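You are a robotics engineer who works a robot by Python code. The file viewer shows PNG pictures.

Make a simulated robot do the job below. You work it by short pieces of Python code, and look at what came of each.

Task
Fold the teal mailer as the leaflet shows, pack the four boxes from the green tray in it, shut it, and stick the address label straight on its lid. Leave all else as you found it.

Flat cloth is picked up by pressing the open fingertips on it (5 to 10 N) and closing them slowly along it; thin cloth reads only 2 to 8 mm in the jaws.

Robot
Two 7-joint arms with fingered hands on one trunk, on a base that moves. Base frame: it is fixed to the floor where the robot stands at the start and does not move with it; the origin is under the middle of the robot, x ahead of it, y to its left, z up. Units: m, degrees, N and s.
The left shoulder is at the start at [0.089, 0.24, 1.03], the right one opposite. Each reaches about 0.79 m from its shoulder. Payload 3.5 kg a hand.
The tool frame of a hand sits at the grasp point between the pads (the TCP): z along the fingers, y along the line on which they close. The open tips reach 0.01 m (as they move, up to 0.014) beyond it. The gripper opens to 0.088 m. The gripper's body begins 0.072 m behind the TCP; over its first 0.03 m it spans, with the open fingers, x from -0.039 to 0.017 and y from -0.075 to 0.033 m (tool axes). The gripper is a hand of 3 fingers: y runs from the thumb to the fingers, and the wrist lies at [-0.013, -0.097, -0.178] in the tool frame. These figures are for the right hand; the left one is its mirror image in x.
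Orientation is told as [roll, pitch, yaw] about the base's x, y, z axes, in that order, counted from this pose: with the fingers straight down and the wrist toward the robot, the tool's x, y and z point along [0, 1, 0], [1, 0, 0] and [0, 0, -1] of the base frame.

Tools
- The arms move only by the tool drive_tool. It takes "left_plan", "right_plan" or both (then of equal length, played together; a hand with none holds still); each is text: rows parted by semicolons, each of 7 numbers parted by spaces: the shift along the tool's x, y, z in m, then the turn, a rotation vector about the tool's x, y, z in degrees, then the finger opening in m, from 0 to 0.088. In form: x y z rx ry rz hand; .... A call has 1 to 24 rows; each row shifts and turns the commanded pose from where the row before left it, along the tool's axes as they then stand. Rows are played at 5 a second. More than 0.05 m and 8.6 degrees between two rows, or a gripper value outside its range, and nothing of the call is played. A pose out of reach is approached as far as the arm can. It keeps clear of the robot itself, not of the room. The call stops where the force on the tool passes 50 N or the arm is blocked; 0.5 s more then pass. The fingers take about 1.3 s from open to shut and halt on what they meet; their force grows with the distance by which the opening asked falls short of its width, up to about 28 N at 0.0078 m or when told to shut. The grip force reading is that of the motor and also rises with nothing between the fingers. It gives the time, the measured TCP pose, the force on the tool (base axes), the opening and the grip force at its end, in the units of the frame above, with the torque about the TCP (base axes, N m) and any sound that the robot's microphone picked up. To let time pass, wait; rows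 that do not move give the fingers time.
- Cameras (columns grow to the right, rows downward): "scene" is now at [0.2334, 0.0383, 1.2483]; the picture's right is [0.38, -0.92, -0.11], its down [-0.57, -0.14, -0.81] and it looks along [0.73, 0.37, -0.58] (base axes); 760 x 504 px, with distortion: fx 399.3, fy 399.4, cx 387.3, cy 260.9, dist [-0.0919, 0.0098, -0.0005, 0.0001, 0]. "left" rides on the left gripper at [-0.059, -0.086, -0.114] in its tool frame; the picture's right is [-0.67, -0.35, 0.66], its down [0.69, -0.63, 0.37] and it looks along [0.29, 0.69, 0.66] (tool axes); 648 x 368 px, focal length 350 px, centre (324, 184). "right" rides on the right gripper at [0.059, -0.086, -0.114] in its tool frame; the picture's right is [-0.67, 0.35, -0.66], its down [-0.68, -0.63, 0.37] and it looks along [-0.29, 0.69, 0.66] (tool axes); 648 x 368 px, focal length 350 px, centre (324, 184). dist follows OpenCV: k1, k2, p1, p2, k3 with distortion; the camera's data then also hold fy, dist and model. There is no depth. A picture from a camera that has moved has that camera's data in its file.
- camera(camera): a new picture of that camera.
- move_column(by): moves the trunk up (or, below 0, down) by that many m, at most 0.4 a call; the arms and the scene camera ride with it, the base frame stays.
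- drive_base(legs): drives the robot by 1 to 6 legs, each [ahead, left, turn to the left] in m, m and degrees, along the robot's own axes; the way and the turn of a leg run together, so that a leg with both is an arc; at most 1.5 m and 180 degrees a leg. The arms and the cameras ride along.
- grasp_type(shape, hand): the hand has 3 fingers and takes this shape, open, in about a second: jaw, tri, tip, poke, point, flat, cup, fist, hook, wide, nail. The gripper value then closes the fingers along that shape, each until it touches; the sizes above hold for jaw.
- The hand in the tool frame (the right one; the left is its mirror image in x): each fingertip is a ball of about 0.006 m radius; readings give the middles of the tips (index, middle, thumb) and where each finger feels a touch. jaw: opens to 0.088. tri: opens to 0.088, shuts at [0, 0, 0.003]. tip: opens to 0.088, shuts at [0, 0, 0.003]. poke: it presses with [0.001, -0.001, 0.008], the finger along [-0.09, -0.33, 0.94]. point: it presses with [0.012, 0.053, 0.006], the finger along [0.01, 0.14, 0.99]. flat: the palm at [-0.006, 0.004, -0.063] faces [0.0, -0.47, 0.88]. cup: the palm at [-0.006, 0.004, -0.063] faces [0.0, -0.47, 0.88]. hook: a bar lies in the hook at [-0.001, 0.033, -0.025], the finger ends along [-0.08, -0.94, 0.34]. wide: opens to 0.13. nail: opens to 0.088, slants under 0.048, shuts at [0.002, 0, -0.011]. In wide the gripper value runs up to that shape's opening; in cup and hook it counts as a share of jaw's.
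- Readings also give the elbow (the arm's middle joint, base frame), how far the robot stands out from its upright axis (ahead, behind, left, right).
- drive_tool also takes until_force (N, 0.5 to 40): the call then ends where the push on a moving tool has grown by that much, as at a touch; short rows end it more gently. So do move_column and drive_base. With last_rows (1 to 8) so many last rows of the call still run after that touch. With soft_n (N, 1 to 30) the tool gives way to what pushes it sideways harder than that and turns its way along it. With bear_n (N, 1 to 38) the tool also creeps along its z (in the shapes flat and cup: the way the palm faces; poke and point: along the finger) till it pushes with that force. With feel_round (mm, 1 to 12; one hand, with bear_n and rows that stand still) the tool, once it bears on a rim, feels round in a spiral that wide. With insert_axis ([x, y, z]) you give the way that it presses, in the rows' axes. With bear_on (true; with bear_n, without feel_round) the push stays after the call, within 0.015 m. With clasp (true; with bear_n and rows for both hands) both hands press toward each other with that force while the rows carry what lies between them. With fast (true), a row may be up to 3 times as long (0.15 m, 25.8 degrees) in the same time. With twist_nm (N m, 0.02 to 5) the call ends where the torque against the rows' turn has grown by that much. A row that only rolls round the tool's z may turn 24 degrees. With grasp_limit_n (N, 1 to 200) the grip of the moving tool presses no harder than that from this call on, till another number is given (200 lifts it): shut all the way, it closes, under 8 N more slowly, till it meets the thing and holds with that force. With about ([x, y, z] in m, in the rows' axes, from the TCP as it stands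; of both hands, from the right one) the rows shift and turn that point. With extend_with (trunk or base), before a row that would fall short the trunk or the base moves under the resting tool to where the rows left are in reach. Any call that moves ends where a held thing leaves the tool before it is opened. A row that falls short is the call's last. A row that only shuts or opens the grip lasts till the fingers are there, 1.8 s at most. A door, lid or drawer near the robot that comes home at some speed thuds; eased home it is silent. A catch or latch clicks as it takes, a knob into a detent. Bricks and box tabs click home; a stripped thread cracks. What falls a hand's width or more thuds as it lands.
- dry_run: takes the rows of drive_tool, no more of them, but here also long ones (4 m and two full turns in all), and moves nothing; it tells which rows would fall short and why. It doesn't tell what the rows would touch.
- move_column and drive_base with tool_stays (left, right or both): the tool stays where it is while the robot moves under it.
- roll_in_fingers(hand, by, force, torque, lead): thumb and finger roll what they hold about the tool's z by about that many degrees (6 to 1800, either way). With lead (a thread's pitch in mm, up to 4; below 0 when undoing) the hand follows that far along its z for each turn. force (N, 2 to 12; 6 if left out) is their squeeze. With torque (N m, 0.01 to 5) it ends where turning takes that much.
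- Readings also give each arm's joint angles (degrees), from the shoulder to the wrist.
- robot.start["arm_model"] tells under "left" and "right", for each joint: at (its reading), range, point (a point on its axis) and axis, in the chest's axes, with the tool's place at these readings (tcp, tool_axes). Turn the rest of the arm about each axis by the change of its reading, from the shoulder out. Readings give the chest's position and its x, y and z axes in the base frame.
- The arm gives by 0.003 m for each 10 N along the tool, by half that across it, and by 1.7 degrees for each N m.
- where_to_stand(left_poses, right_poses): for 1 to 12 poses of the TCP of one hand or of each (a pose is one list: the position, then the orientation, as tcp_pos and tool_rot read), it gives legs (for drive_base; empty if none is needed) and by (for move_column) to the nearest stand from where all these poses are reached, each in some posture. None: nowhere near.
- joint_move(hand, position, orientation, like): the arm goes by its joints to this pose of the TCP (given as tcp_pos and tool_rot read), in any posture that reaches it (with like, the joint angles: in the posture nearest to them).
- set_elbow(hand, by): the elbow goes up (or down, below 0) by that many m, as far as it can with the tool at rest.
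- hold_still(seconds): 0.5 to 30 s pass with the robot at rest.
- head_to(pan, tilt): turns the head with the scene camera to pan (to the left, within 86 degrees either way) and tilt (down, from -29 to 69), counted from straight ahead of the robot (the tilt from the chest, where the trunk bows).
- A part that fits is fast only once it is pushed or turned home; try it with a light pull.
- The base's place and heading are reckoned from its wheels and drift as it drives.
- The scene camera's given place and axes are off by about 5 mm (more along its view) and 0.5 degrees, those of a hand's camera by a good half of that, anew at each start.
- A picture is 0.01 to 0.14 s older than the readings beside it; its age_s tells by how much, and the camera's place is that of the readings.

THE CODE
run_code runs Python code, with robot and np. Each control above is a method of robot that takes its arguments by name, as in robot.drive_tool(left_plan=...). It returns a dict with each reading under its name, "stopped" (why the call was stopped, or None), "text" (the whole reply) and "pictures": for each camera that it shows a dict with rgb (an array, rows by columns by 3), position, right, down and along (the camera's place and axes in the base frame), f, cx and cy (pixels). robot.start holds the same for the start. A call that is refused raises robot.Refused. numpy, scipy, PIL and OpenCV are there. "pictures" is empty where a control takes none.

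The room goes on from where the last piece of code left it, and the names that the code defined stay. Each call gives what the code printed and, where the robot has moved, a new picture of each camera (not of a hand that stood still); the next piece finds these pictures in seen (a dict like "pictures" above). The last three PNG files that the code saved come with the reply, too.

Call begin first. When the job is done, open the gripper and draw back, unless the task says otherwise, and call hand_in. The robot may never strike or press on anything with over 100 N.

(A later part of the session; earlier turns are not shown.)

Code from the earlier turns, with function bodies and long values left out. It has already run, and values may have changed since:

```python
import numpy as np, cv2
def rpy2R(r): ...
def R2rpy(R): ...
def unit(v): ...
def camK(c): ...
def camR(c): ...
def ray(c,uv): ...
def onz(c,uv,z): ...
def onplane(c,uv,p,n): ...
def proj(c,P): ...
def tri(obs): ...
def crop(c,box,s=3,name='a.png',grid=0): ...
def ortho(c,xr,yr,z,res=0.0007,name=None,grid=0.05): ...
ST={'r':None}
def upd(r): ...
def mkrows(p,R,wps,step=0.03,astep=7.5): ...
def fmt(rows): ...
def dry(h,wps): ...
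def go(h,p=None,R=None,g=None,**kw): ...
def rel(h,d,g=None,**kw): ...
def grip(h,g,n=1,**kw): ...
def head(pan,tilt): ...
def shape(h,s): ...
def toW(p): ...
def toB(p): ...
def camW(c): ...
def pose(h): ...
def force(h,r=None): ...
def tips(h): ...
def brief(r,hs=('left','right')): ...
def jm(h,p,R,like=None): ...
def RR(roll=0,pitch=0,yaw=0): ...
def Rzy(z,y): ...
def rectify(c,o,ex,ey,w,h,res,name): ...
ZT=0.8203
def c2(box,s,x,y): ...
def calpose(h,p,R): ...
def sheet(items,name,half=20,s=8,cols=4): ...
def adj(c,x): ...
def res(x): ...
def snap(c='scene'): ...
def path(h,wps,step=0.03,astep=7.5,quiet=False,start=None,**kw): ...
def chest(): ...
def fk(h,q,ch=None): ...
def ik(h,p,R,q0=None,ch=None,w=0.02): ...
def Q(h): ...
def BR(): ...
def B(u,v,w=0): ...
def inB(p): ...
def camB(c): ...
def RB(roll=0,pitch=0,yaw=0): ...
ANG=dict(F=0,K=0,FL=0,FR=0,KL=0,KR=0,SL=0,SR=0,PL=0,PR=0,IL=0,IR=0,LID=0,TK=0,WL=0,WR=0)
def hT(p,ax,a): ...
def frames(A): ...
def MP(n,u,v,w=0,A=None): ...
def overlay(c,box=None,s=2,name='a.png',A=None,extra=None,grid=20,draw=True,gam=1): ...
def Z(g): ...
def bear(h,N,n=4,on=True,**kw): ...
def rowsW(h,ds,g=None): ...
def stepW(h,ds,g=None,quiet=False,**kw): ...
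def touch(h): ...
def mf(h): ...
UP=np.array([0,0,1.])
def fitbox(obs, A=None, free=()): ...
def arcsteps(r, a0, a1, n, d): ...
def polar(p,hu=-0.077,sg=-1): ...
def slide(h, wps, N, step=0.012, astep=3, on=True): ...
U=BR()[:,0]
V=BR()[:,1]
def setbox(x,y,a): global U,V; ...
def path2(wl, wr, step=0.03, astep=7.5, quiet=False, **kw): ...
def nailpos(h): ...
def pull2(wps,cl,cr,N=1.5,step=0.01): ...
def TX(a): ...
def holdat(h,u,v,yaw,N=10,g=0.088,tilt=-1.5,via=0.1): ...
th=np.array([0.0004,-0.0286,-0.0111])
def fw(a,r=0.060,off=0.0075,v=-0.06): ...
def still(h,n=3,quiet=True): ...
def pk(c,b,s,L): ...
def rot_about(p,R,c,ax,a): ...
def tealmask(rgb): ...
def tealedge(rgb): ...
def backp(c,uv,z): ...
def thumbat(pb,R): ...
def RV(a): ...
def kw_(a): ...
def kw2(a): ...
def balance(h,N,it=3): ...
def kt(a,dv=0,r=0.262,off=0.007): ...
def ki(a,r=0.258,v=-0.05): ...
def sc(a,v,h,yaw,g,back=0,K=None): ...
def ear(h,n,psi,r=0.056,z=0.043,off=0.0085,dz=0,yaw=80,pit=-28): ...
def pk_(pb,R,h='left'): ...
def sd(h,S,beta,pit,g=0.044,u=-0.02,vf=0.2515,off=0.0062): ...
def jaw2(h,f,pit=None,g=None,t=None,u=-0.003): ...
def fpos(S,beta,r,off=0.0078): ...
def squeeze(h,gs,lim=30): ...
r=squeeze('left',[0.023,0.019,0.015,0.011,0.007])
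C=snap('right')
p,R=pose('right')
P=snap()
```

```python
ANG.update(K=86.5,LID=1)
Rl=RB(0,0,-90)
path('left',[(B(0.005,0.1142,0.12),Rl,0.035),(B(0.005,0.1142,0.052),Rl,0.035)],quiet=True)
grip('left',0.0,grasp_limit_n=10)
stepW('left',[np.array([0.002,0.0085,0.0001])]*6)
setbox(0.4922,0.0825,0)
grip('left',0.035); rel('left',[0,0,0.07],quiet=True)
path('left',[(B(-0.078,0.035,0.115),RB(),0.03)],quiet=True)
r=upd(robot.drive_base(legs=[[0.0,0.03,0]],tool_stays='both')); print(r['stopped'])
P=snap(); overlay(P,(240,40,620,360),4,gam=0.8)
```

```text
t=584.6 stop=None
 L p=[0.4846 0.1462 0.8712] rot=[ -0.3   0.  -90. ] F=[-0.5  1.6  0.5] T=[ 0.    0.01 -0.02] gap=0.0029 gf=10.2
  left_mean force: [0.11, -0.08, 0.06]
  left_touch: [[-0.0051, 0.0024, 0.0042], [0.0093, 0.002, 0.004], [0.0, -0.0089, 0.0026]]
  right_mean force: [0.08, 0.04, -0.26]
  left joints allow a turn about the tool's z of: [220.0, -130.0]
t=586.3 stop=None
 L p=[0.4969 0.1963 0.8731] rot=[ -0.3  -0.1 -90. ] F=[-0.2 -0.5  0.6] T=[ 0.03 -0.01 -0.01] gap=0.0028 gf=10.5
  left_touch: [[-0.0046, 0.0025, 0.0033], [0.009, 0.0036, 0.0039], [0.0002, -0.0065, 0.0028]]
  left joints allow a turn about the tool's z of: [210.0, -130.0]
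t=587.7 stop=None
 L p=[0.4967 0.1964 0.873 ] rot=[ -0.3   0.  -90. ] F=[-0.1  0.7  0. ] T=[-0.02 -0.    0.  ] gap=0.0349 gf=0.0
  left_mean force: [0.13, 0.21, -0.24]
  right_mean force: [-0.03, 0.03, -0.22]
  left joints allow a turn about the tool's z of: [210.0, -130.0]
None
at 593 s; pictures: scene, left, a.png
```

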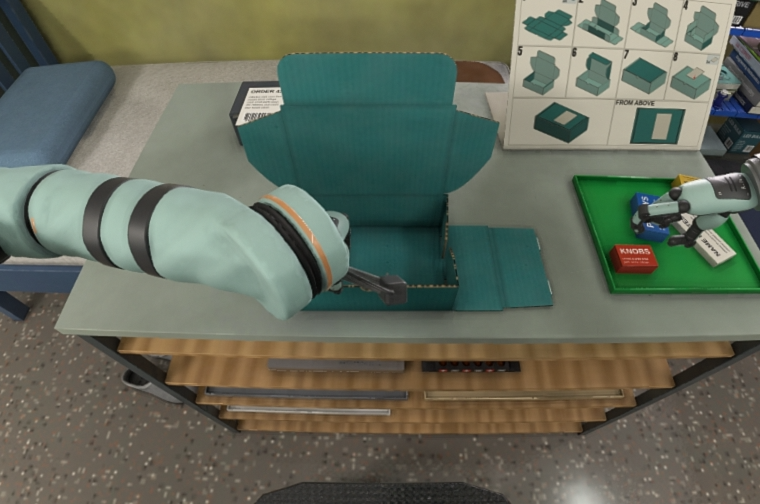

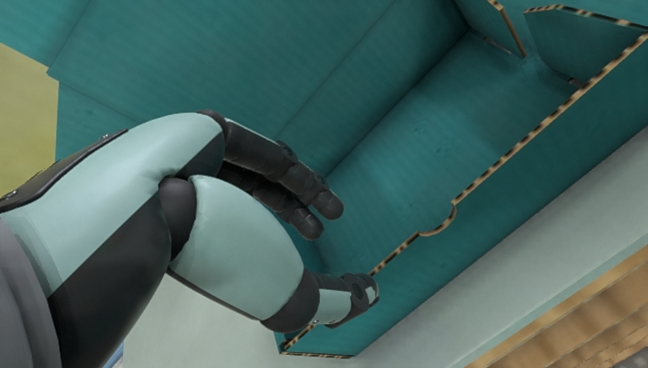

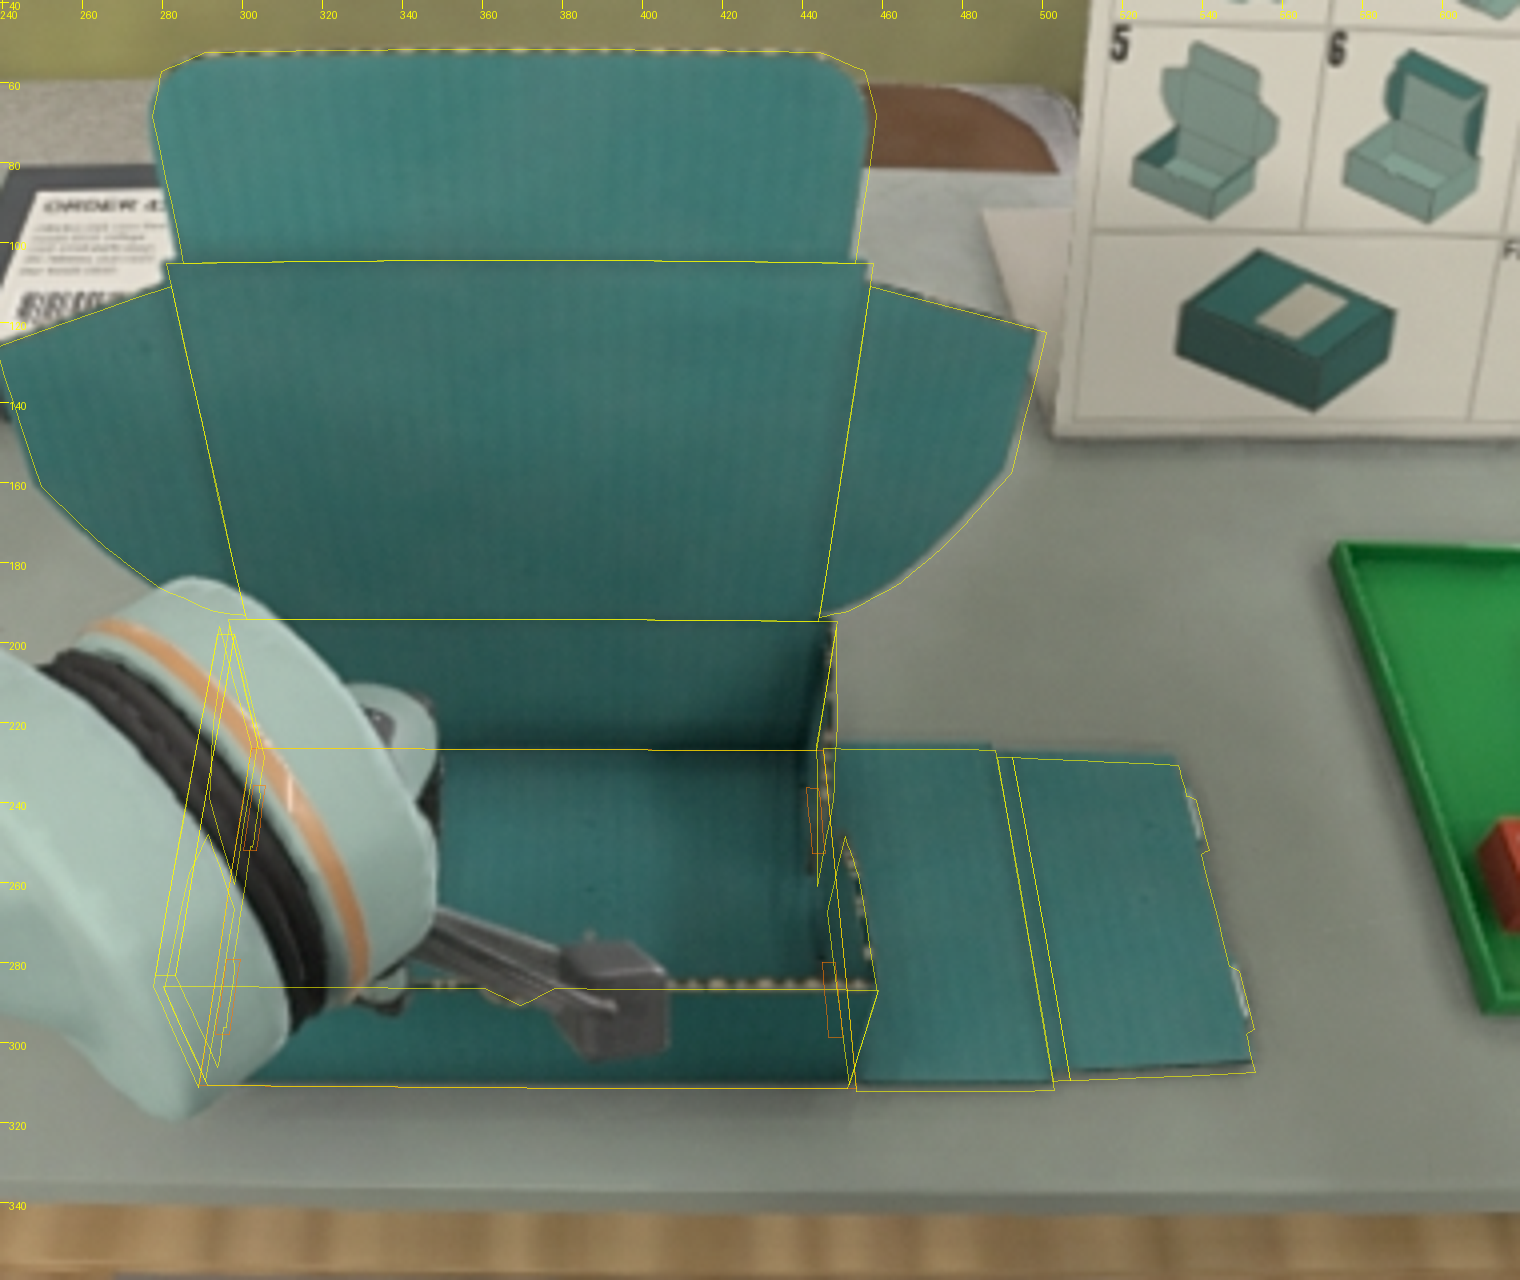

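```python
import inspect
setbox(0.494,0.0845,0.5)
ANG['WR']=-3
c=snap('scene'); overlay(c,None,2,'a.png')
print(inB(pose('left')[0]),Q('left'),inB(pose('right')[0]),Q('right'))
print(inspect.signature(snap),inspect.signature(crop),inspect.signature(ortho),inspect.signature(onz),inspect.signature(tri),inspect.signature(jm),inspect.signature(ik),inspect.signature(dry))
```

```text
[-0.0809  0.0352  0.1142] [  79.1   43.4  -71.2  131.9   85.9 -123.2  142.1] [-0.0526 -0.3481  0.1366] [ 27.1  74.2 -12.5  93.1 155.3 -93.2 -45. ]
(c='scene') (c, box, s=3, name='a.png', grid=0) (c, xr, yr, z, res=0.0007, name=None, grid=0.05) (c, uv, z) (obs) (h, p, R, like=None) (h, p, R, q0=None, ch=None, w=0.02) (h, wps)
at 593 s; pictures: a.png
```

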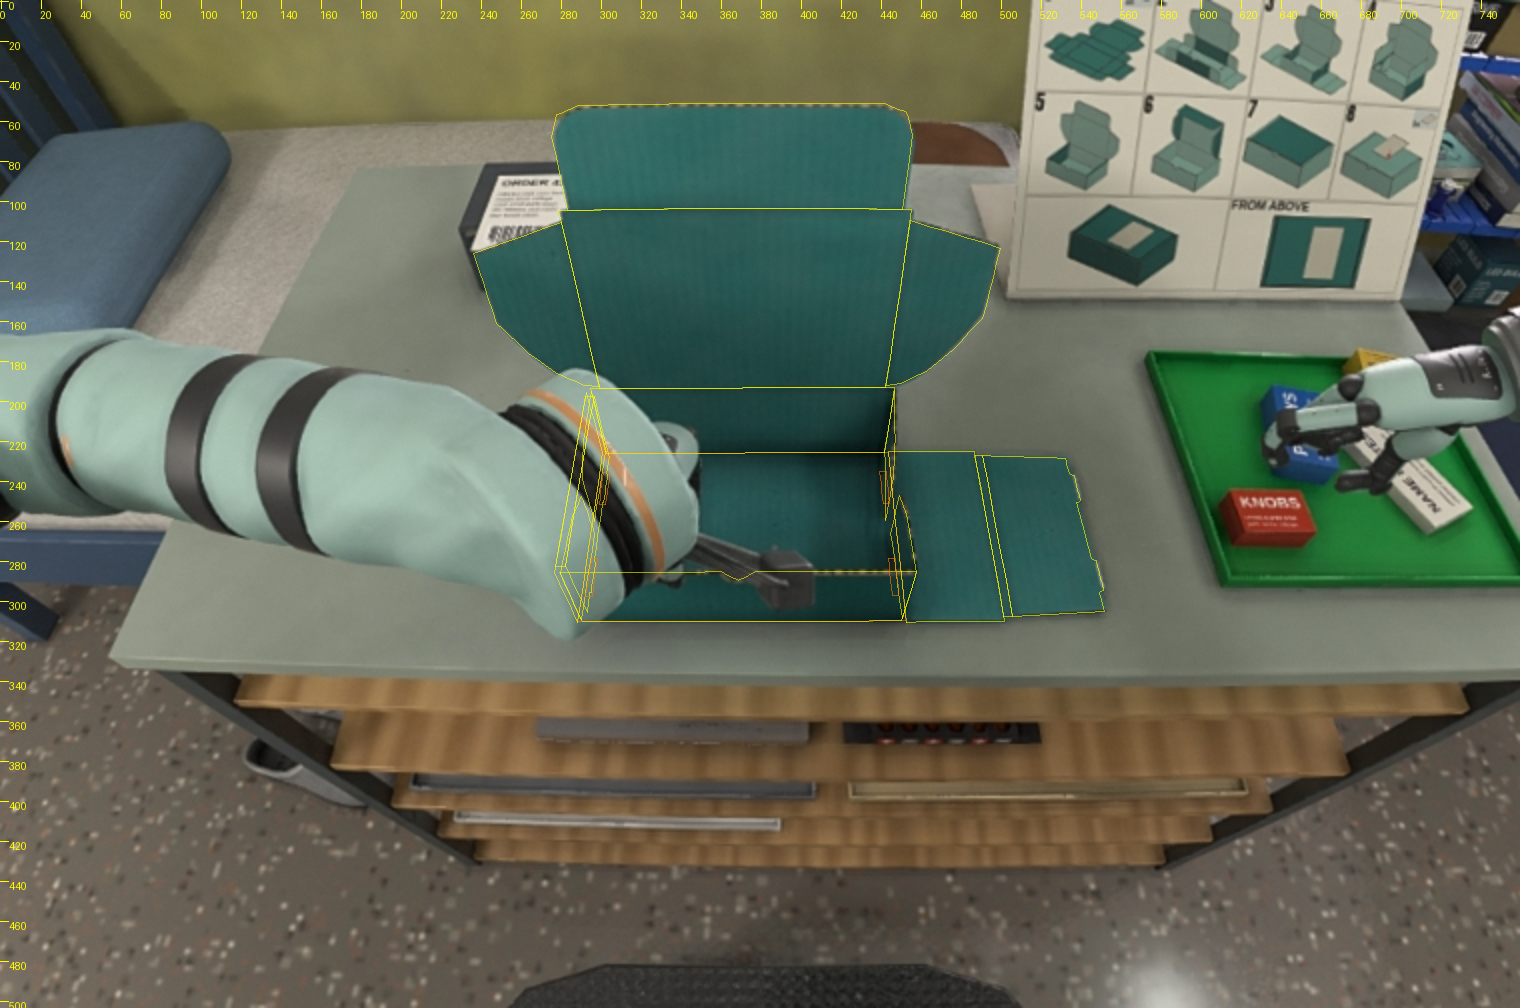

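```python
r=path('left',[(B(-0.078,0.035,0.115),RB(),0.03),(B(-0.078,0.035,0.057),RB(),0.03)],step=0.015,until_force=4)
print(inB(tips('left')))
r=grip('left',0,grasp_limit_n=10)
print(inB(tips('left')),mf('left'))
PR0=pose('left')
wps=[(*rot_about(*PR0,B(0.078,0,0),V,a),0) for a in (5,10,14)]
print(dry('left',wps))
R=RB(0,-23,90)
wr=[(B(-0.03,-0.295,0.05)-R@th,R,0.044),(B(-0.03,-0.288,0.015)-R@th,R,0.044),(B(-0.03,-0.251,0.015)-R@th,R,0.044)]
print(dry('right',wr))
for w in wr: print(w[0], w[0]+R@np.array([-0.013,-0.097,-0.178]))
```

```text
t=596.2 stop=None
 L p=[0.4153 0.1182 0.8774] rot=[ 0.3 -0.2  0.7] F=[-0.3  0.   0.4] T=[ 0.04 -0.01 -0.03] gap=0.0313 gf=0.2
  left joints allow a turn about the tool's z of: [330.0, -20.0]
[[-0.0577  0.0298  0.0541]
 [-0.0569  0.0445  0.0537]
 [-0.0999  0.0339  0.055 ]]
t=598.4 stop=None
 L p=[0.4153 0.118  0.8771] rot=[ 0.5 -0.2  0.6] F=[ 0.5 -0.3 -0.6] T=[0.04 0.02 0.  ] gap=0.0021 gf=9.7
  left_mean force: [-0.08, 0.07, 0.19]
  left_touch: [[-0.0043, 0.0008, 0.0021], [0.0094, 0.0, 0.0037], [-0.0001, -0.0028, 0.0017]]
  right_mean force: [0.02, 0.25, -0.08]
  left joints allow a turn about the tool's z of: [330.0, -20.0]
[[-0.0738  0.0301  0.0545]
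 [-0.0749  0.0433  0.0527]
 [-0.086   0.034   0.0548]] [-0.05  0.09  0.19]
every row is in reach
left fingertips at the last pose, as now bent (base frame): [[0.458, 0.148, 0.91], [0.452, 0.161, 0.908], [0.446, 0.149, 0.913]]
every row is in reach
right fingertips at the last pose, as now bent (base frame): [[0.567, -0.053, 0.857], [0.589, -0.086, 0.872], [0.586, -0.101, 0.836]]
[ 0.4667 -0.1801  0.8713] [ 0.4811 -0.3388  0.9972]
[ 0.4666 -0.1731  0.8363] [ 0.481  -0.3318  0.9622]
[ 0.4663 -0.1361  0.8363] [ 0.4807 -0.2948  0.9622]
at 598 s; pictures: scene, left
```

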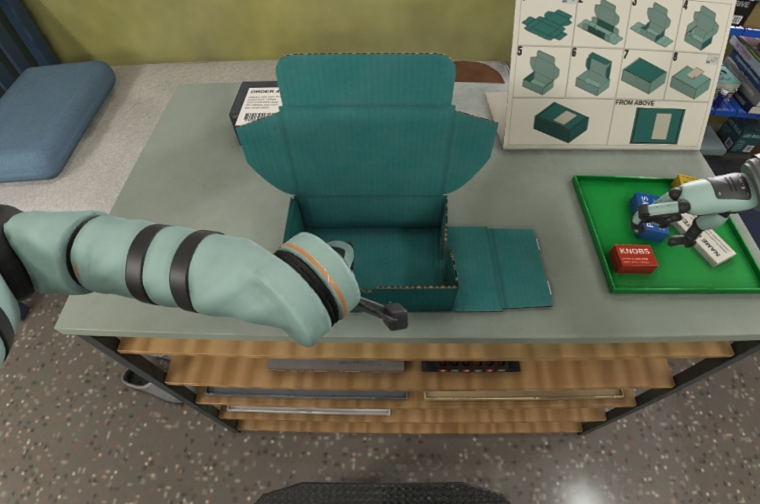

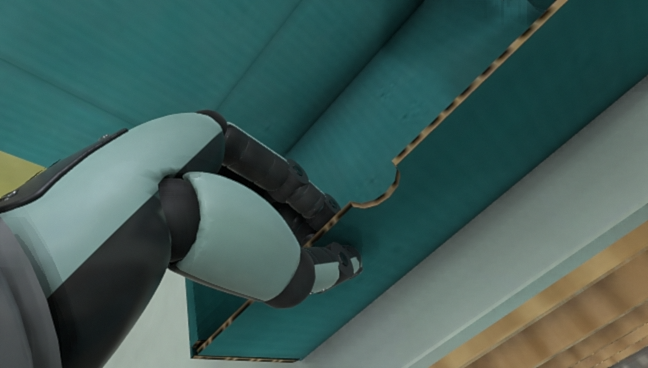

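```python
r=path('left',wps,step=0.01,astep=3)
r=path('right',wr[:2],step=0.025,until_force=2.5)
print(inB(tips('right')))
c=snap('scene'); crop(c,(380,150,640,340),4,'a.png')
```

```text
t=600.5 stop=None
 L p=[0.435  0.1189 0.9147] rot=[ 0.1 13.9  0.3] F=[ 0.5 -0.2 -0.6] T=[-0.   -0.01  0.  ] gap=0.0026 gf=10.1
  left_touch: [[-0.006, 0.0005, 0.001], [0.0082, -0.0007, 0.0022], [-0.0003, -0.0036, 0.0024]]
  left joints allow a turn about the tool's z of: [140.0, -80.0]
t=607.2 stop=None
 R p=[ 0.4669 -0.1697  0.8366] rot=[  0.1 -22.8  90.3] F=[-0.2 -0.2  1.3] T=[ 0.04 -0.03 -0.02] gap=0.0438 gf=0.1
  left_touch: [[-0.0048, 0.0002, 0.0028], [0.0085, -0.0008, 0.0034], [-0.0005, -0.0033, 0.0018]]
  right_touch: [[0.0031, 0.025, -0.0037], None, None]
  right joints allow a turn about the tool's z of: [60.0, -190.0]
[[-0.0302 -0.2339  0.0376]
 [-0.022  -0.2728  0.0518]
 [-0.0299 -0.2853  0.0163]]
at 607 s; pictures: scene, right, left, a.png
```

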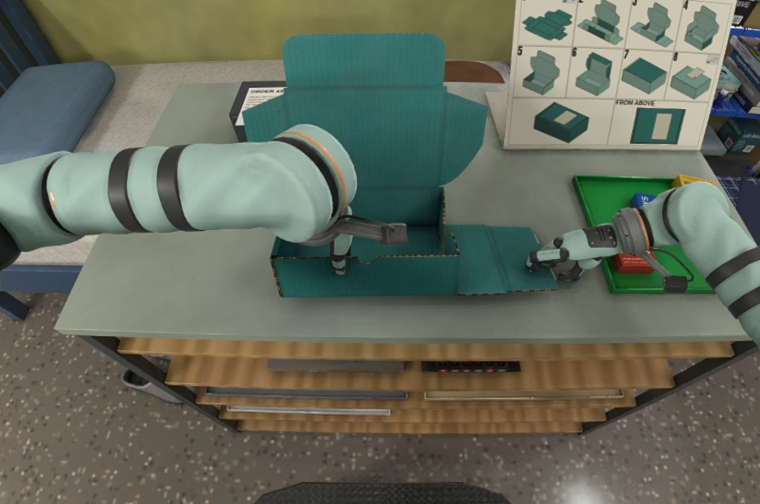

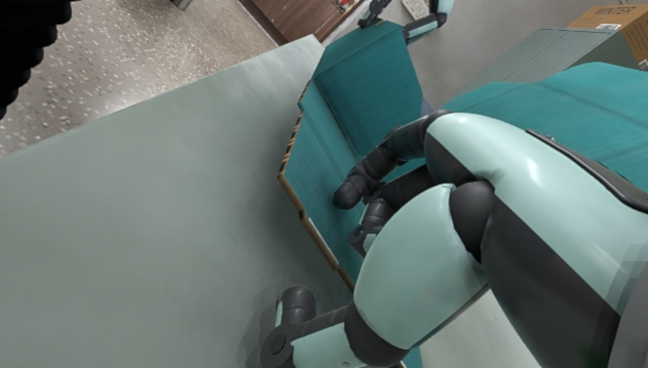

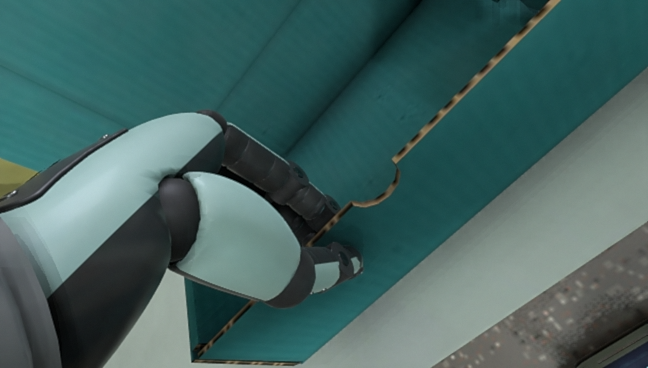

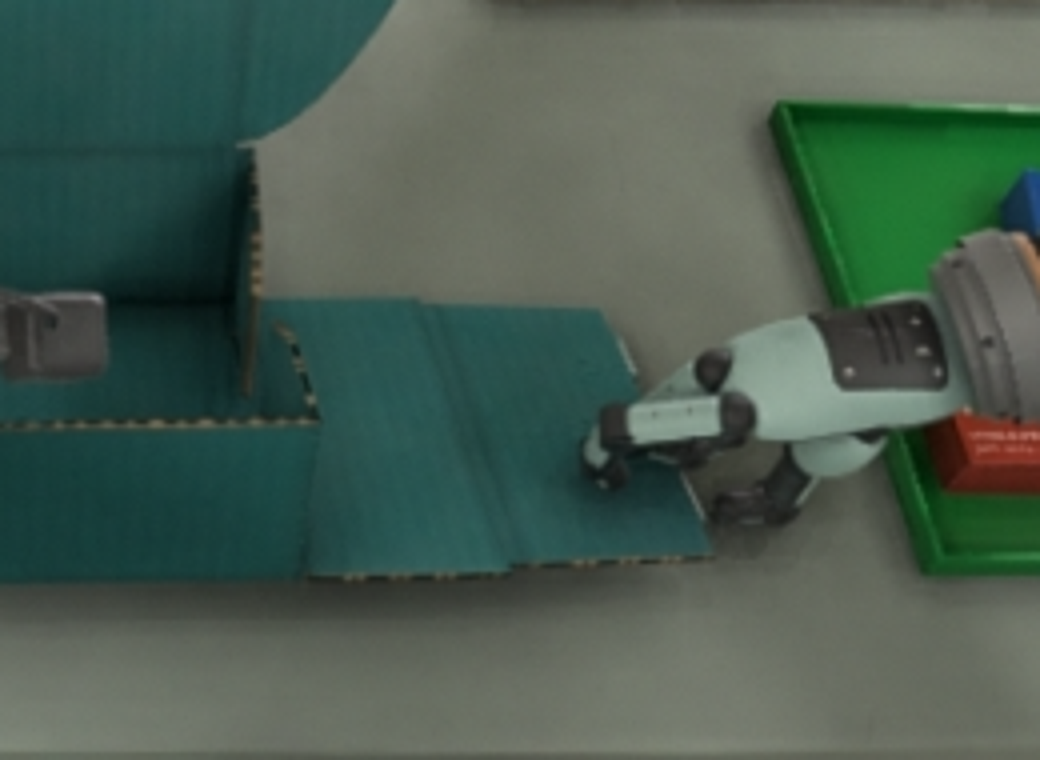

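```python
r=path('right',wr[2:],step=0.008,until_force=2.5)
print(inB(tips('right')))
if not r['stopped']:
    r=path('left',[(*rot_about(*PR0,B(0.078,0,0),V,a),0) for a in (10,5,0.3)],step=0.01,astep=3)
    r=grip('left',0.04)
    r=stepW('left',[UP*0.017]*3)
c=snap('scene'); overlay(c,(260,150,640,340),4,'a.png')
```

```text
t=608.9 stop=None
 R p=[ 0.4656 -0.1359  0.8353] rot=[  0.  -23.1  90.5] F=[-0.1 -1.4 -0.2] T=[ 0.03 -0.01  0.  ] gap=0.0446 gf=0.0
  left_touch: [[-0.0054, 0.0003, 0.0024], [0.0077, -0.0008, 0.0029], [-0.001, -0.0027, 0.001]]
  right_touch: [None, None, [-0.0029, -0.0363, -0.0261]]
  right joints allow a turn about the tool's z of: [150.0, -190.0]
[[-0.0301 -0.1987  0.0359]
 [-0.0229 -0.2392  0.0504]
 [-0.0312 -0.2514  0.0138]]
t=610.5 stop=None
 L p=[0.4148 0.1172 0.8775] rot=[0.6 0.2 0.5] F=[-1.3  1.3 -0.2] T=[-0.01  0.03 -0.01] gap=0.0021 gf=10.0
  left_touch: [[-0.005, -0.0001, 0.0035], [0.0082, -0.001, 0.0035], [-0.0003, -0.0033, 0.0019]]
  right_touch: [None, None, [-0.0036, -0.0364, -0.0242]]
  left joints allow a turn about the tool's z of: [330.0, -20.0]
t=612.0 stop=None
 L p=[0.4154 0.1172 0.8774] rot=[0.6 0.3 0.5] F=[0.7 0.4 0.2] T=[0.02 0.   0.01] gap=0.0392 gf=0.1
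  left_mean force: [-0.02, -0.04, 0.16]
  right_mean force: [0.4, -0.35, -0.37]
  left joints allow a turn about the tool's z of: [330.0, -20.0]
t=613.1 stop=None
 L p=[0.4141 0.1181 0.9271] rot=[0.5 0.3 0.5] F=[-0.1 -0.1 -0.5] T=[ 0.01 -0.   -0.02] gap=0.0393 gf=0.1
  left joints allow a turn about the tool's z of: [180.0, -20.0]
at 613 s; pictures: scene, right, left, a.png
```

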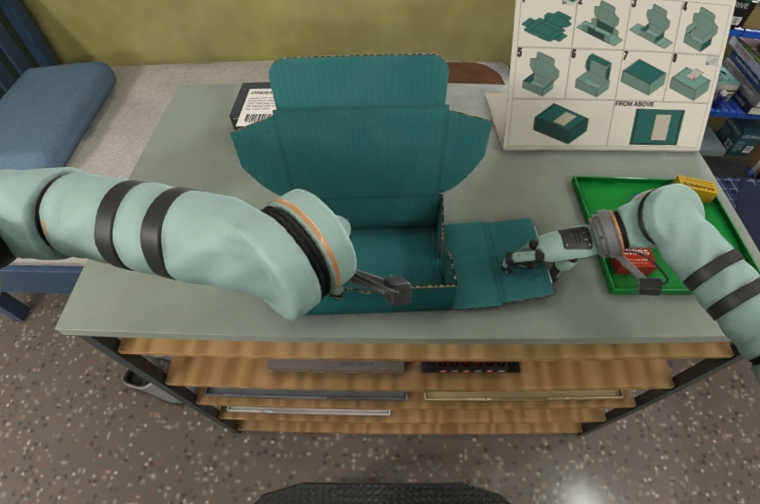

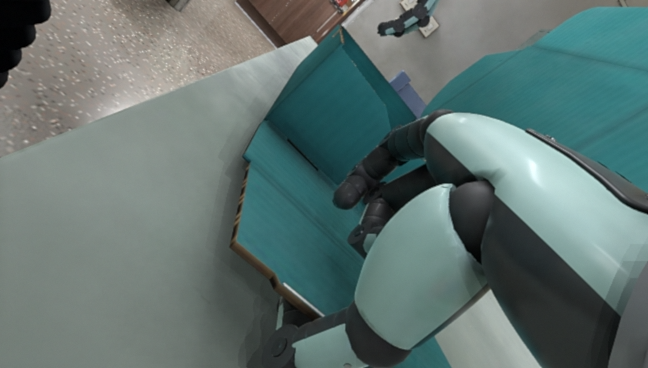

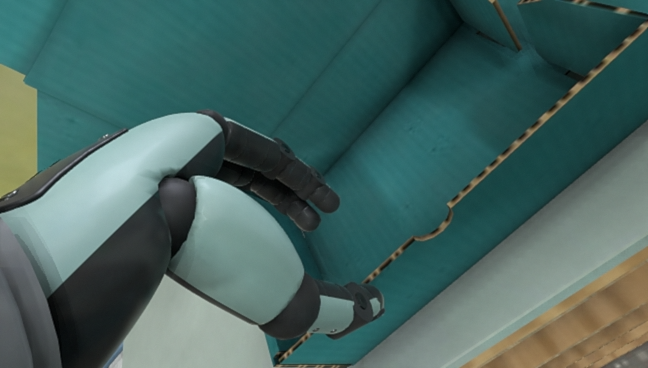

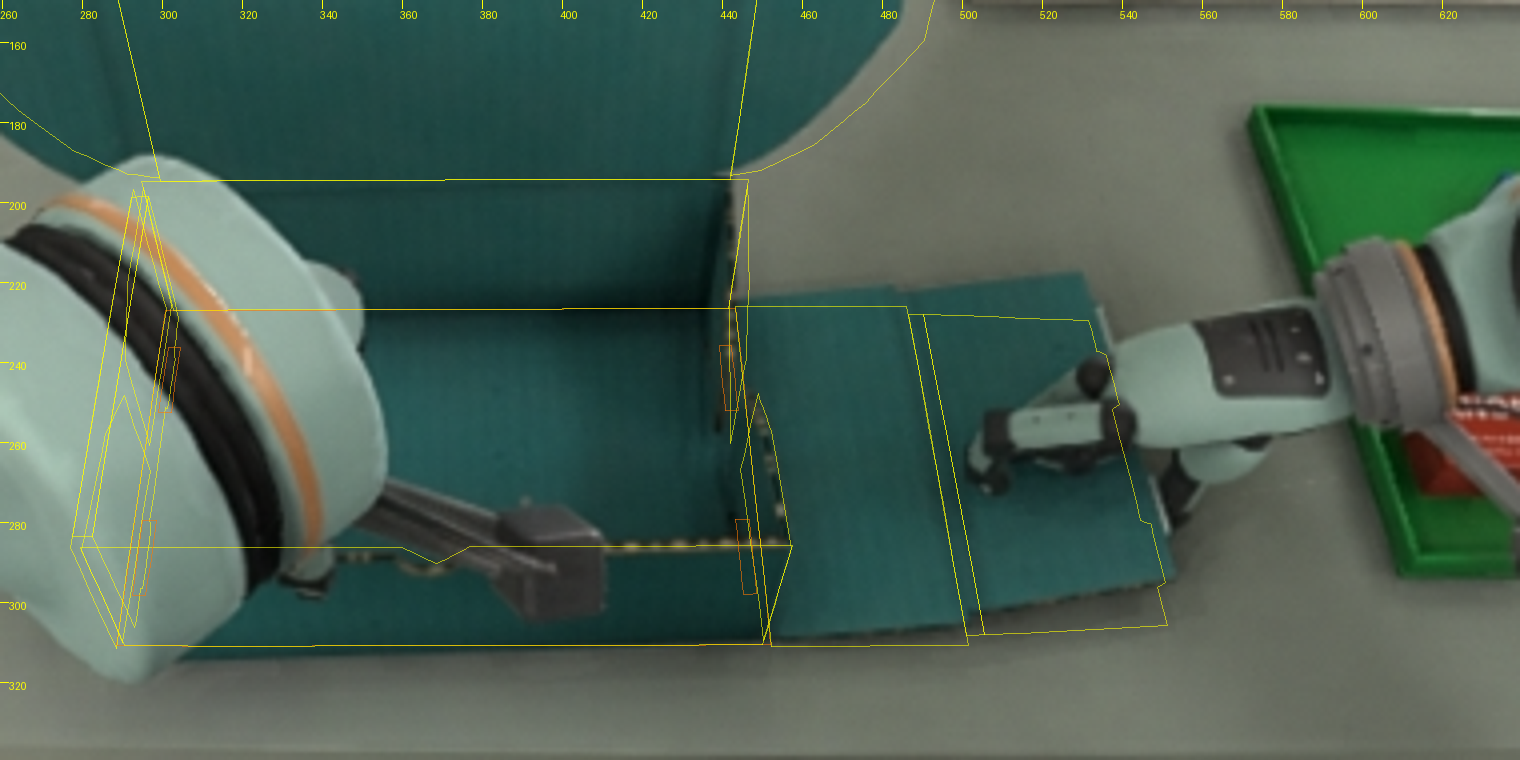

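```python
RH=RB(0,0,-85)@TX(-1.5)
w=[(B(-0.06,0.04,0.14),RB(0,0,-10),0.062),(B(-0.008,0.04,0.13),RH,0.062),(B(-0.005,0.04,0.035),RH,0.062)]
print(dry('left',w))
r=path('left',w[:2]); print(Q('left'))
r=path('left',w[2:],step=0.02,until_force=4)
r=stepW('left',[-UP*0.004]*8,until_force=4)
r=bear('left',14,n=5)
balance('left',14)
print(inB(tips('left')),inB(tips('right')))
c=snap('scene'); overlay(c,(220,30,640,340),4,'a.png',A={'SR':8})
```

```text
every row is in reach
left fingertips at the last pose, as now bent (base frame): [[0.51, 0.151, 0.854], [0.522, 0.157, 0.854], [0.49, 0.201, 0.853]]
t=616.0 stop=None
 L p=[0.4872 0.1231 0.9506] rot=[ -0.   -1.6 -84.4] F=[-0.   0.2 -0.2] T=[ 0.02 -0.02  0.02] gap=0.0608 gf=0.0
  left joints allow a turn about the tool's z of: [80.0, -120.0]
[ 66.8  47.6 -48.2 101.1 113.8 -79.4  -3. ]
t=620.7 stop=None
 L p=[0.4878 0.1262 0.8544] rot=[  0.2  -1.5 -84.1] F=[-0.3  0.3 -1.7] T=[ 0.02  0.02 -0.02] gap=0.0608 gf=0.0
  left joints allow a turn about the tool's z of: [220.0, -120.0]
t=622.7 stop=stopped in row 8 (left hand): the force on the tool changed by as much as was asked; the commanded pose now lies on the row's line, as far along as the tool got
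 L p=[0.4883 0.1262 0.8338] rot=[  0.1  -1.5 -84.2] F=[ 0.3  0.4 -0.1] T=[0. 0. 0.] gap=0.0608 gf=0.1
  right_touch: [None, None, [-0.0003, -0.0248, -0.0168]]
  left joints allow a turn about the tool's z of: [220.0, -140.0]
  stopped in row 8 (left hand): the force on the tool changed by as much as was asked; the commanded pose now lies on the row's line, as far along as the tool got
t=623.8 stop=None
 L p=[0.4877 0.1251 0.8316] rot=[  0.2  -0.7 -84.2] F=[ 0.5 -2.3 15.8] T=[0.64 0.07 0.02] gap=0.0639 gf=0.1
  left_mean force: [0.63, -0.98, 12.18]
  left_still pressing with: 14
  left_touch: [None, None, [-0.0035, -0.0426, 0.0095]]
  right_mean force: [0.36, 0.24, -0.49]
  right_touch: [None, None, [0.0008, -0.026, -0.0154]]
  left joints allow a turn about the tool's z of: [220.0, -140.0]
t=625.3 stop=None
 L p=[0.4878 0.125  0.8314] rot=[  0.4  -0.3 -84.4] F=[-1.1 -0.2 13.2] T=[-0.12 -0.03  0.01] gap=0.0593 gf=1.3
  left_mean force: [-0.02, -0.45, 13.58]
  left_still pressing with: 14
  left_touch: [[-0.0089, 0.0389, 0.0096], [0.0067, 0.0363, 0.0085], [-0.003, -0.041, 0.0094]]
  right_mean force: [0.23, -0.2, -0.34]
  right_touch: [None, None, [0.0002, -0.0246, -0.0166]]
  left joints allow a turn about the tool's z of: [220.0, -140.0]
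[[-0.0074  0.0038  0.0093]
 [ 0.0065  0.0056  0.0082]
 [-0.009   0.0777  0.0088]] [[-0.0292 -0.1984  0.0365]
 [-0.0224 -0.2396  0.0513]
 [-0.0292 -0.252   0.0148]]
at 625 s; pictures: scene, left, a.png
```

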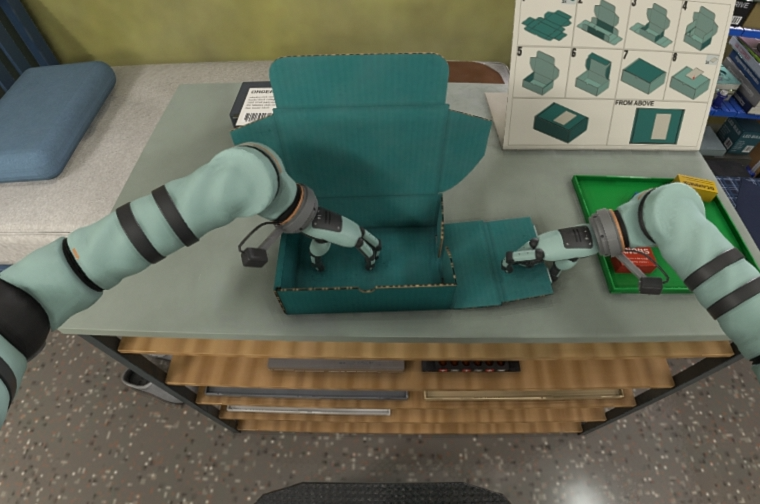

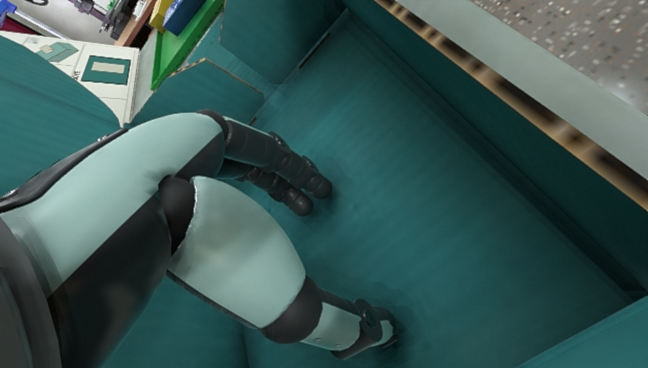

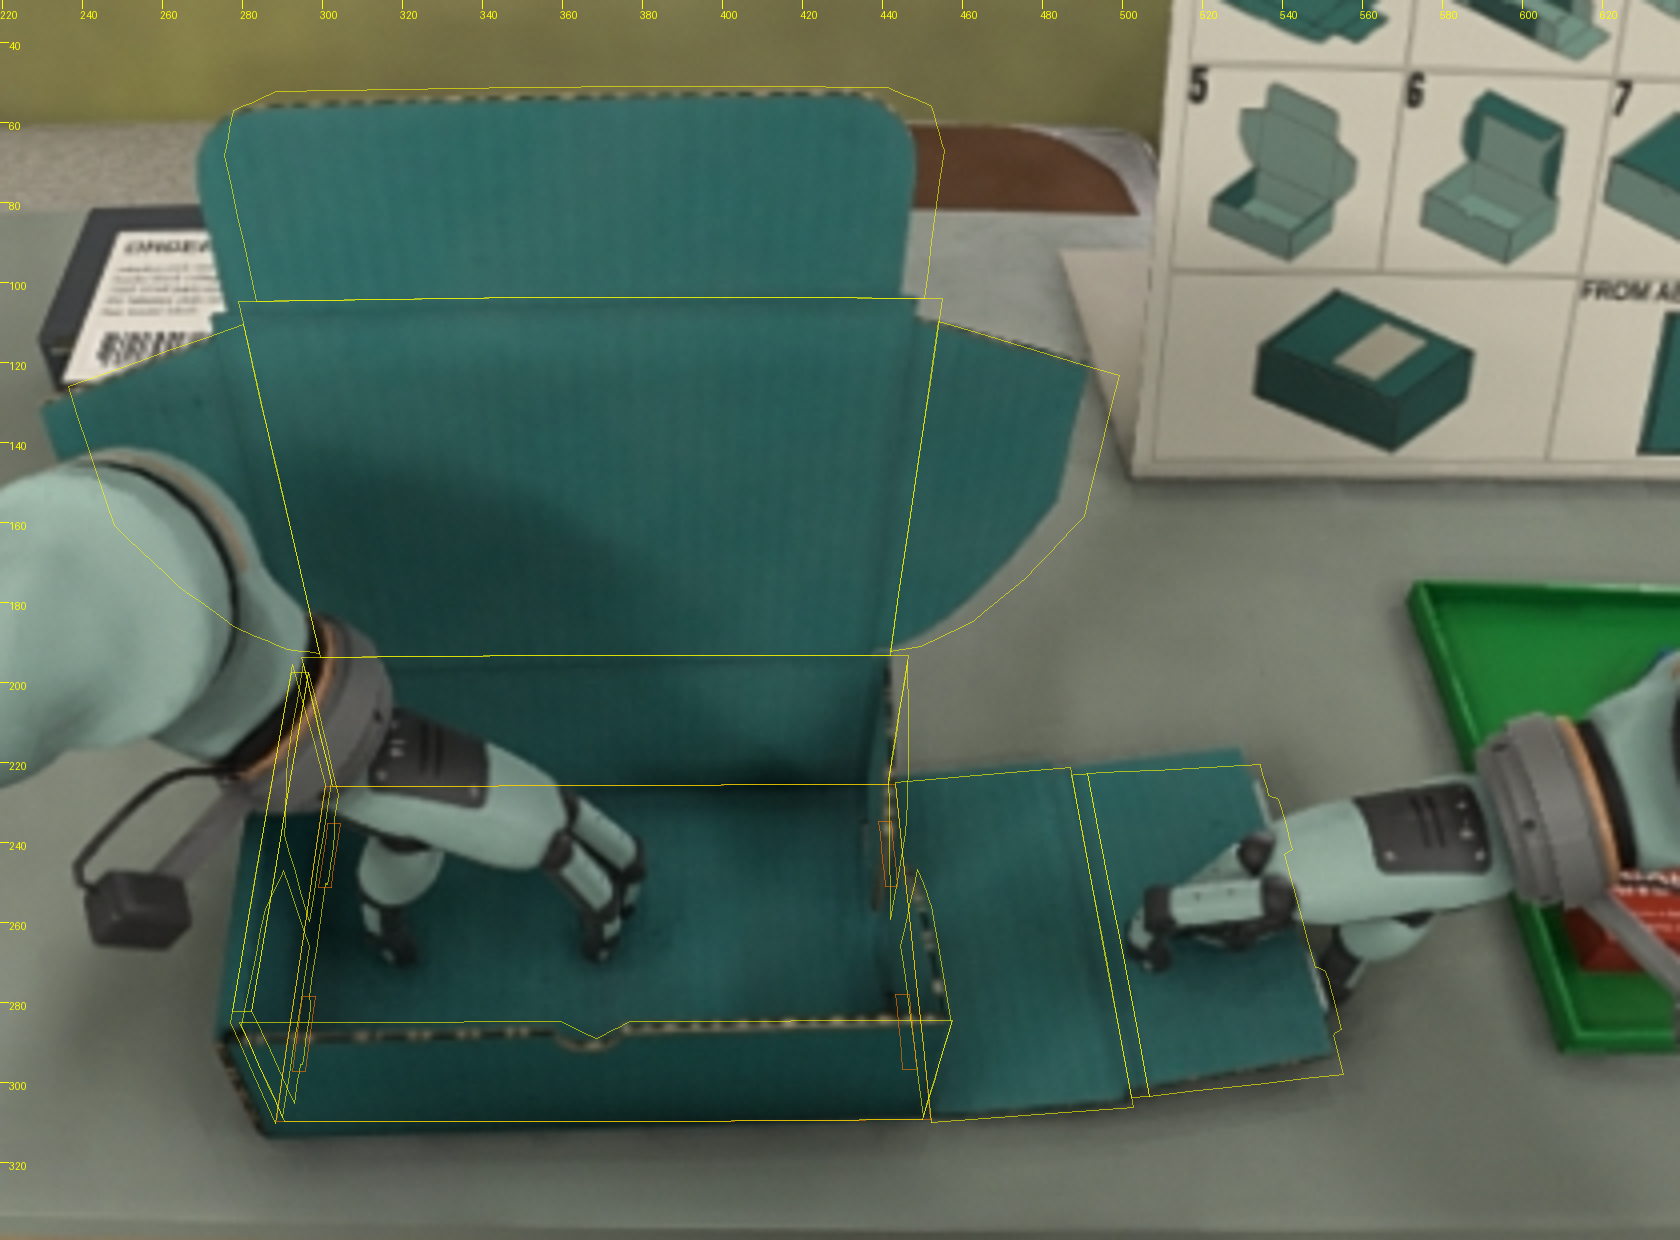

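```python
ANG['SR']=8
fitbox(pk(c,(220,30),4,[('B',-0.077,0.1175,265,1136),('SR',-0.078,-0.1175,930,1115),('SR',0.078,-0.189,1066,759),('IR',0.071,-0.2645,1241,749),('IR',-0.071,-0.2645,1334,1054),('LID',0.299,0.1075,212,314),('F',-0.148,0.1145,228,1042),('WR',0.27,-0.169,1090,363),('WL',0.27,0.169,42,405),('K',0.149,-0.1145,893,650)]),free=('SR','K'))
overlay(c,(220,30,640,340),4,'a.png')
W1=[sd('right',12,8,-23,u=-0.028),sd('right',25,14,-23),sd('right',45,14,-18),sd('right',60,14,-14),sd('right',75,14,-10),sd('right',88,14,-8),sd('right',90,25,-6),sd('right',90,40,-4,0.035),sd('right',90,58,0,0.025),sd('right',90,75,0,0.02)]
print(dry('right',W1)); print(inB(tips('right')), inB(W1[0][0]+W1[0][1]@th))
```

```text
box {'c': array([0.4914, 0.0885]), 'a': np.float64(2.528438971015488)} {'SR': 8.8, 'K': 86.1} res [ 1.3  0.5 -0.7  0.8 -3.5 -0.1  0.1 -0.   0.4  0.2  0.2 -0.4  1.3 -0.5  1.   0.9 -0.1 -0.8 -0.8  0.4]
every row is in reach
right fingertips at the last pose, as now bent (base frame): [[0.507, 0.122, 0.916], [0.526, 0.097, 0.947], [0.528, 0.069, 0.919]]
[[-0.0338 -0.2014  0.0365]
 [-0.0285 -0.2427  0.0513]
 [-0.0357 -0.2549  0.0148]] [-0.0284 -0.2483  0.0308]
at 625 s; pictures: scene, a.png
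```

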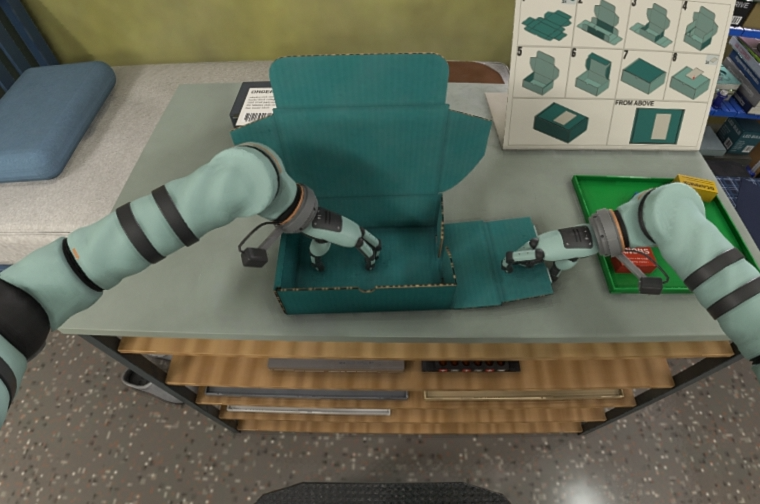

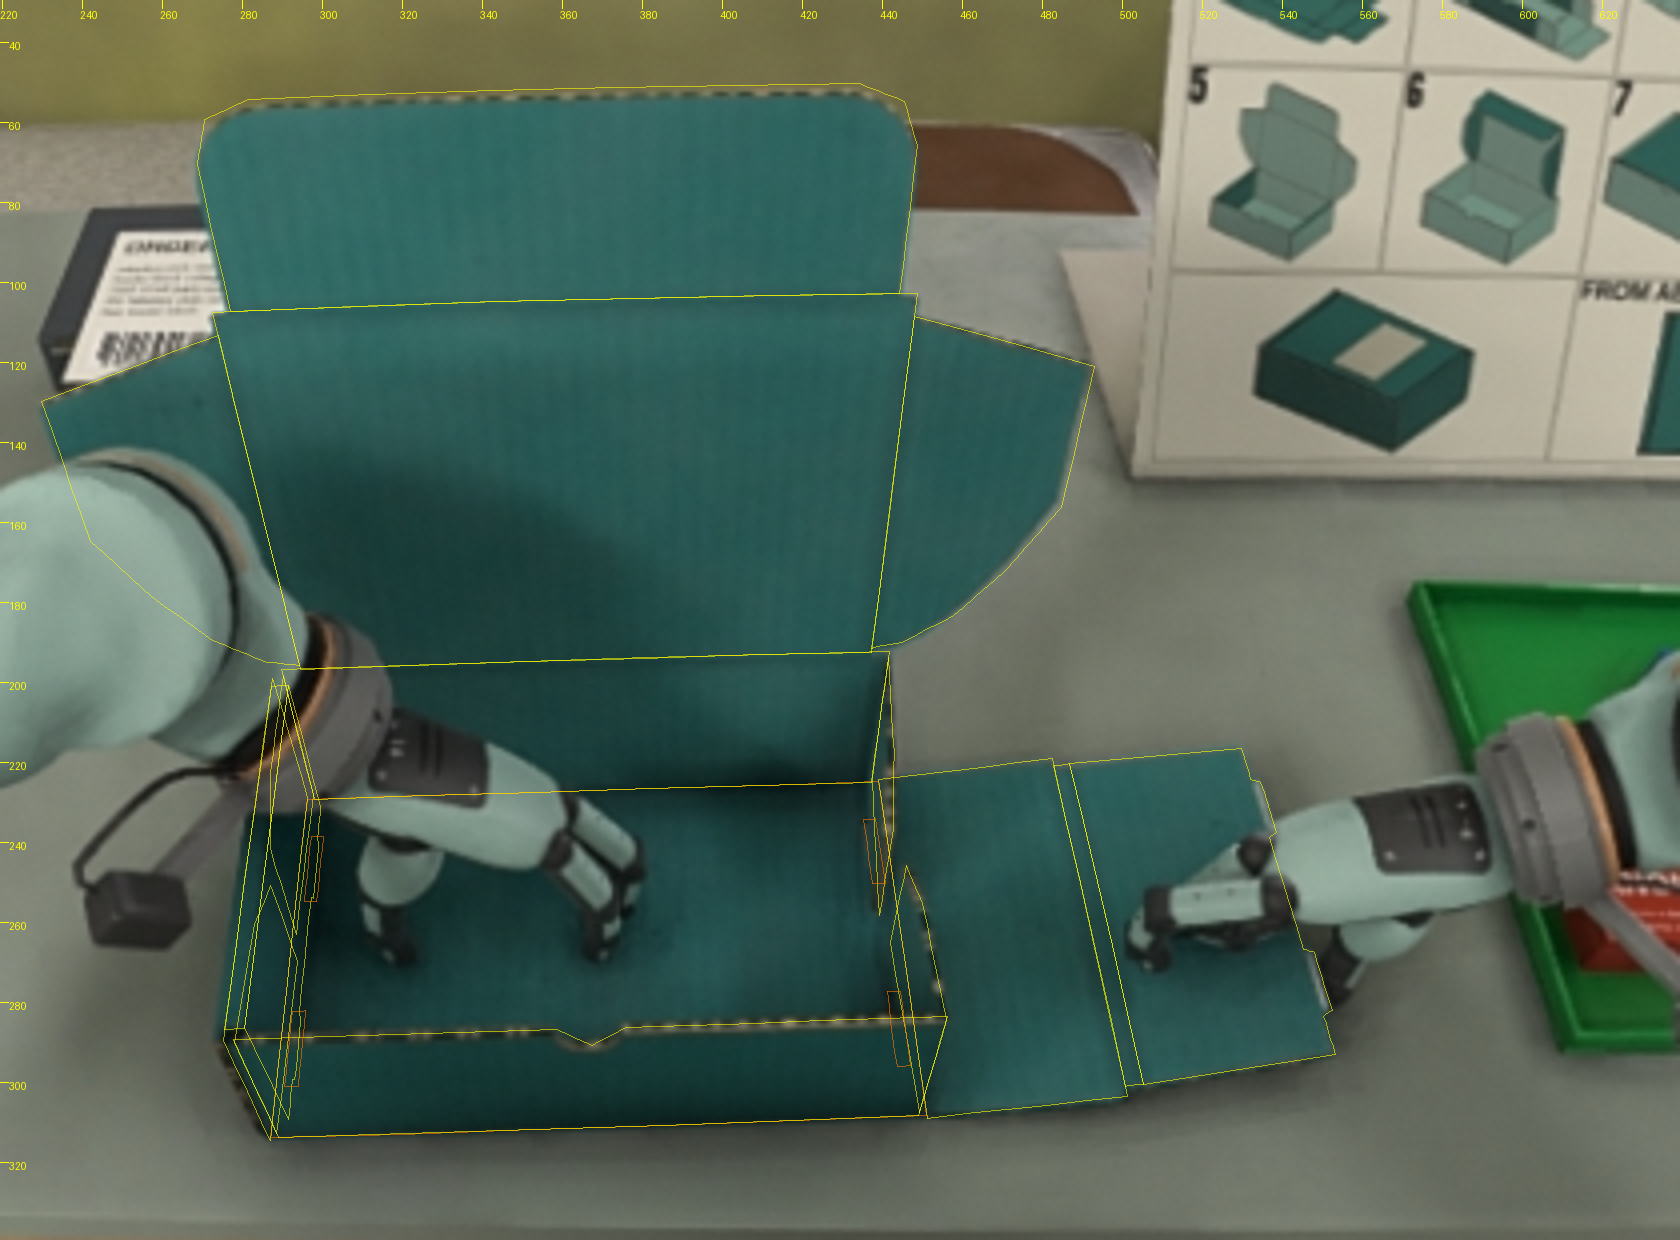

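```python
r=path('right',W1[:3],step=0.015,astep=4,until_force=9)
print(mf('right') if 'right_mean force' in r else '',inB(tips('right')),Q('right'))
if not r['stopped']:
    r=path('right',W1[3:6],step=0.012,astep=4,until_force=9)
    print(inB(tips('right')),Q('right'))
c=snap('scene'); overlay(c,(260,60,640,340),4,'a.png',A={'SR':88,'PR':7,'IR':7})
```

```text
t=630.5 stop=None
 R p=[ 0.4802 -0.085   0.9201] rot=[  0.  -17.8  90.8] F=[-1.  -1.5 -0.1] T=[-0.01  0.01  0.01] gap=0.0436 gf=0.0
  left_still pressing with: 14
  left_touch: [[-0.0075, 0.0384, 0.0093], [0.0067, 0.0364, 0.0089], [-0.0028, -0.0407, 0.0094]]
  right_touch: [None, None, [0.0015, -0.0227, -0.0116]]
  right joints allow a turn about the tool's z of: [140.0, -70.0]
 [[-0.0175 -0.149   0.1182]
 [-0.0119 -0.1888  0.1368]
 [-0.0193 -0.2047  0.1014]] [ 44.5  52.5 -28.9  96.1 132.2 -83.1 -34.2]
t=635.5 stop=None
 R p=[0.4771 0.0025 0.9483] rot=[ 0.3 -8.3 90.5] F=[-0.  -0.6 -0.2] T=[-0.    0.02  0.  ] gap=0.0446 gf=0.0
  left_still pressing with: 14
  left_touch: [[-0.0084, 0.0383, 0.009], [0.0062, 0.0361, 0.0089], [-0.0036, -0.0393, 0.009]]
  right_touch: [None, None, [0.0003, -0.0247, -0.0105]]
  right joints allow a turn about the tool's z of: [120.0, -70.0]
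[[-0.0165 -0.0587  0.1422]
 [-0.0108 -0.0949  0.167 ]
 [-0.0187 -0.1164  0.1348]] [ 59.4  46.4 -40.5 100.5 119.2 -81.4 -13.6]
at 635 s; pictures: scene, right, a.png
```

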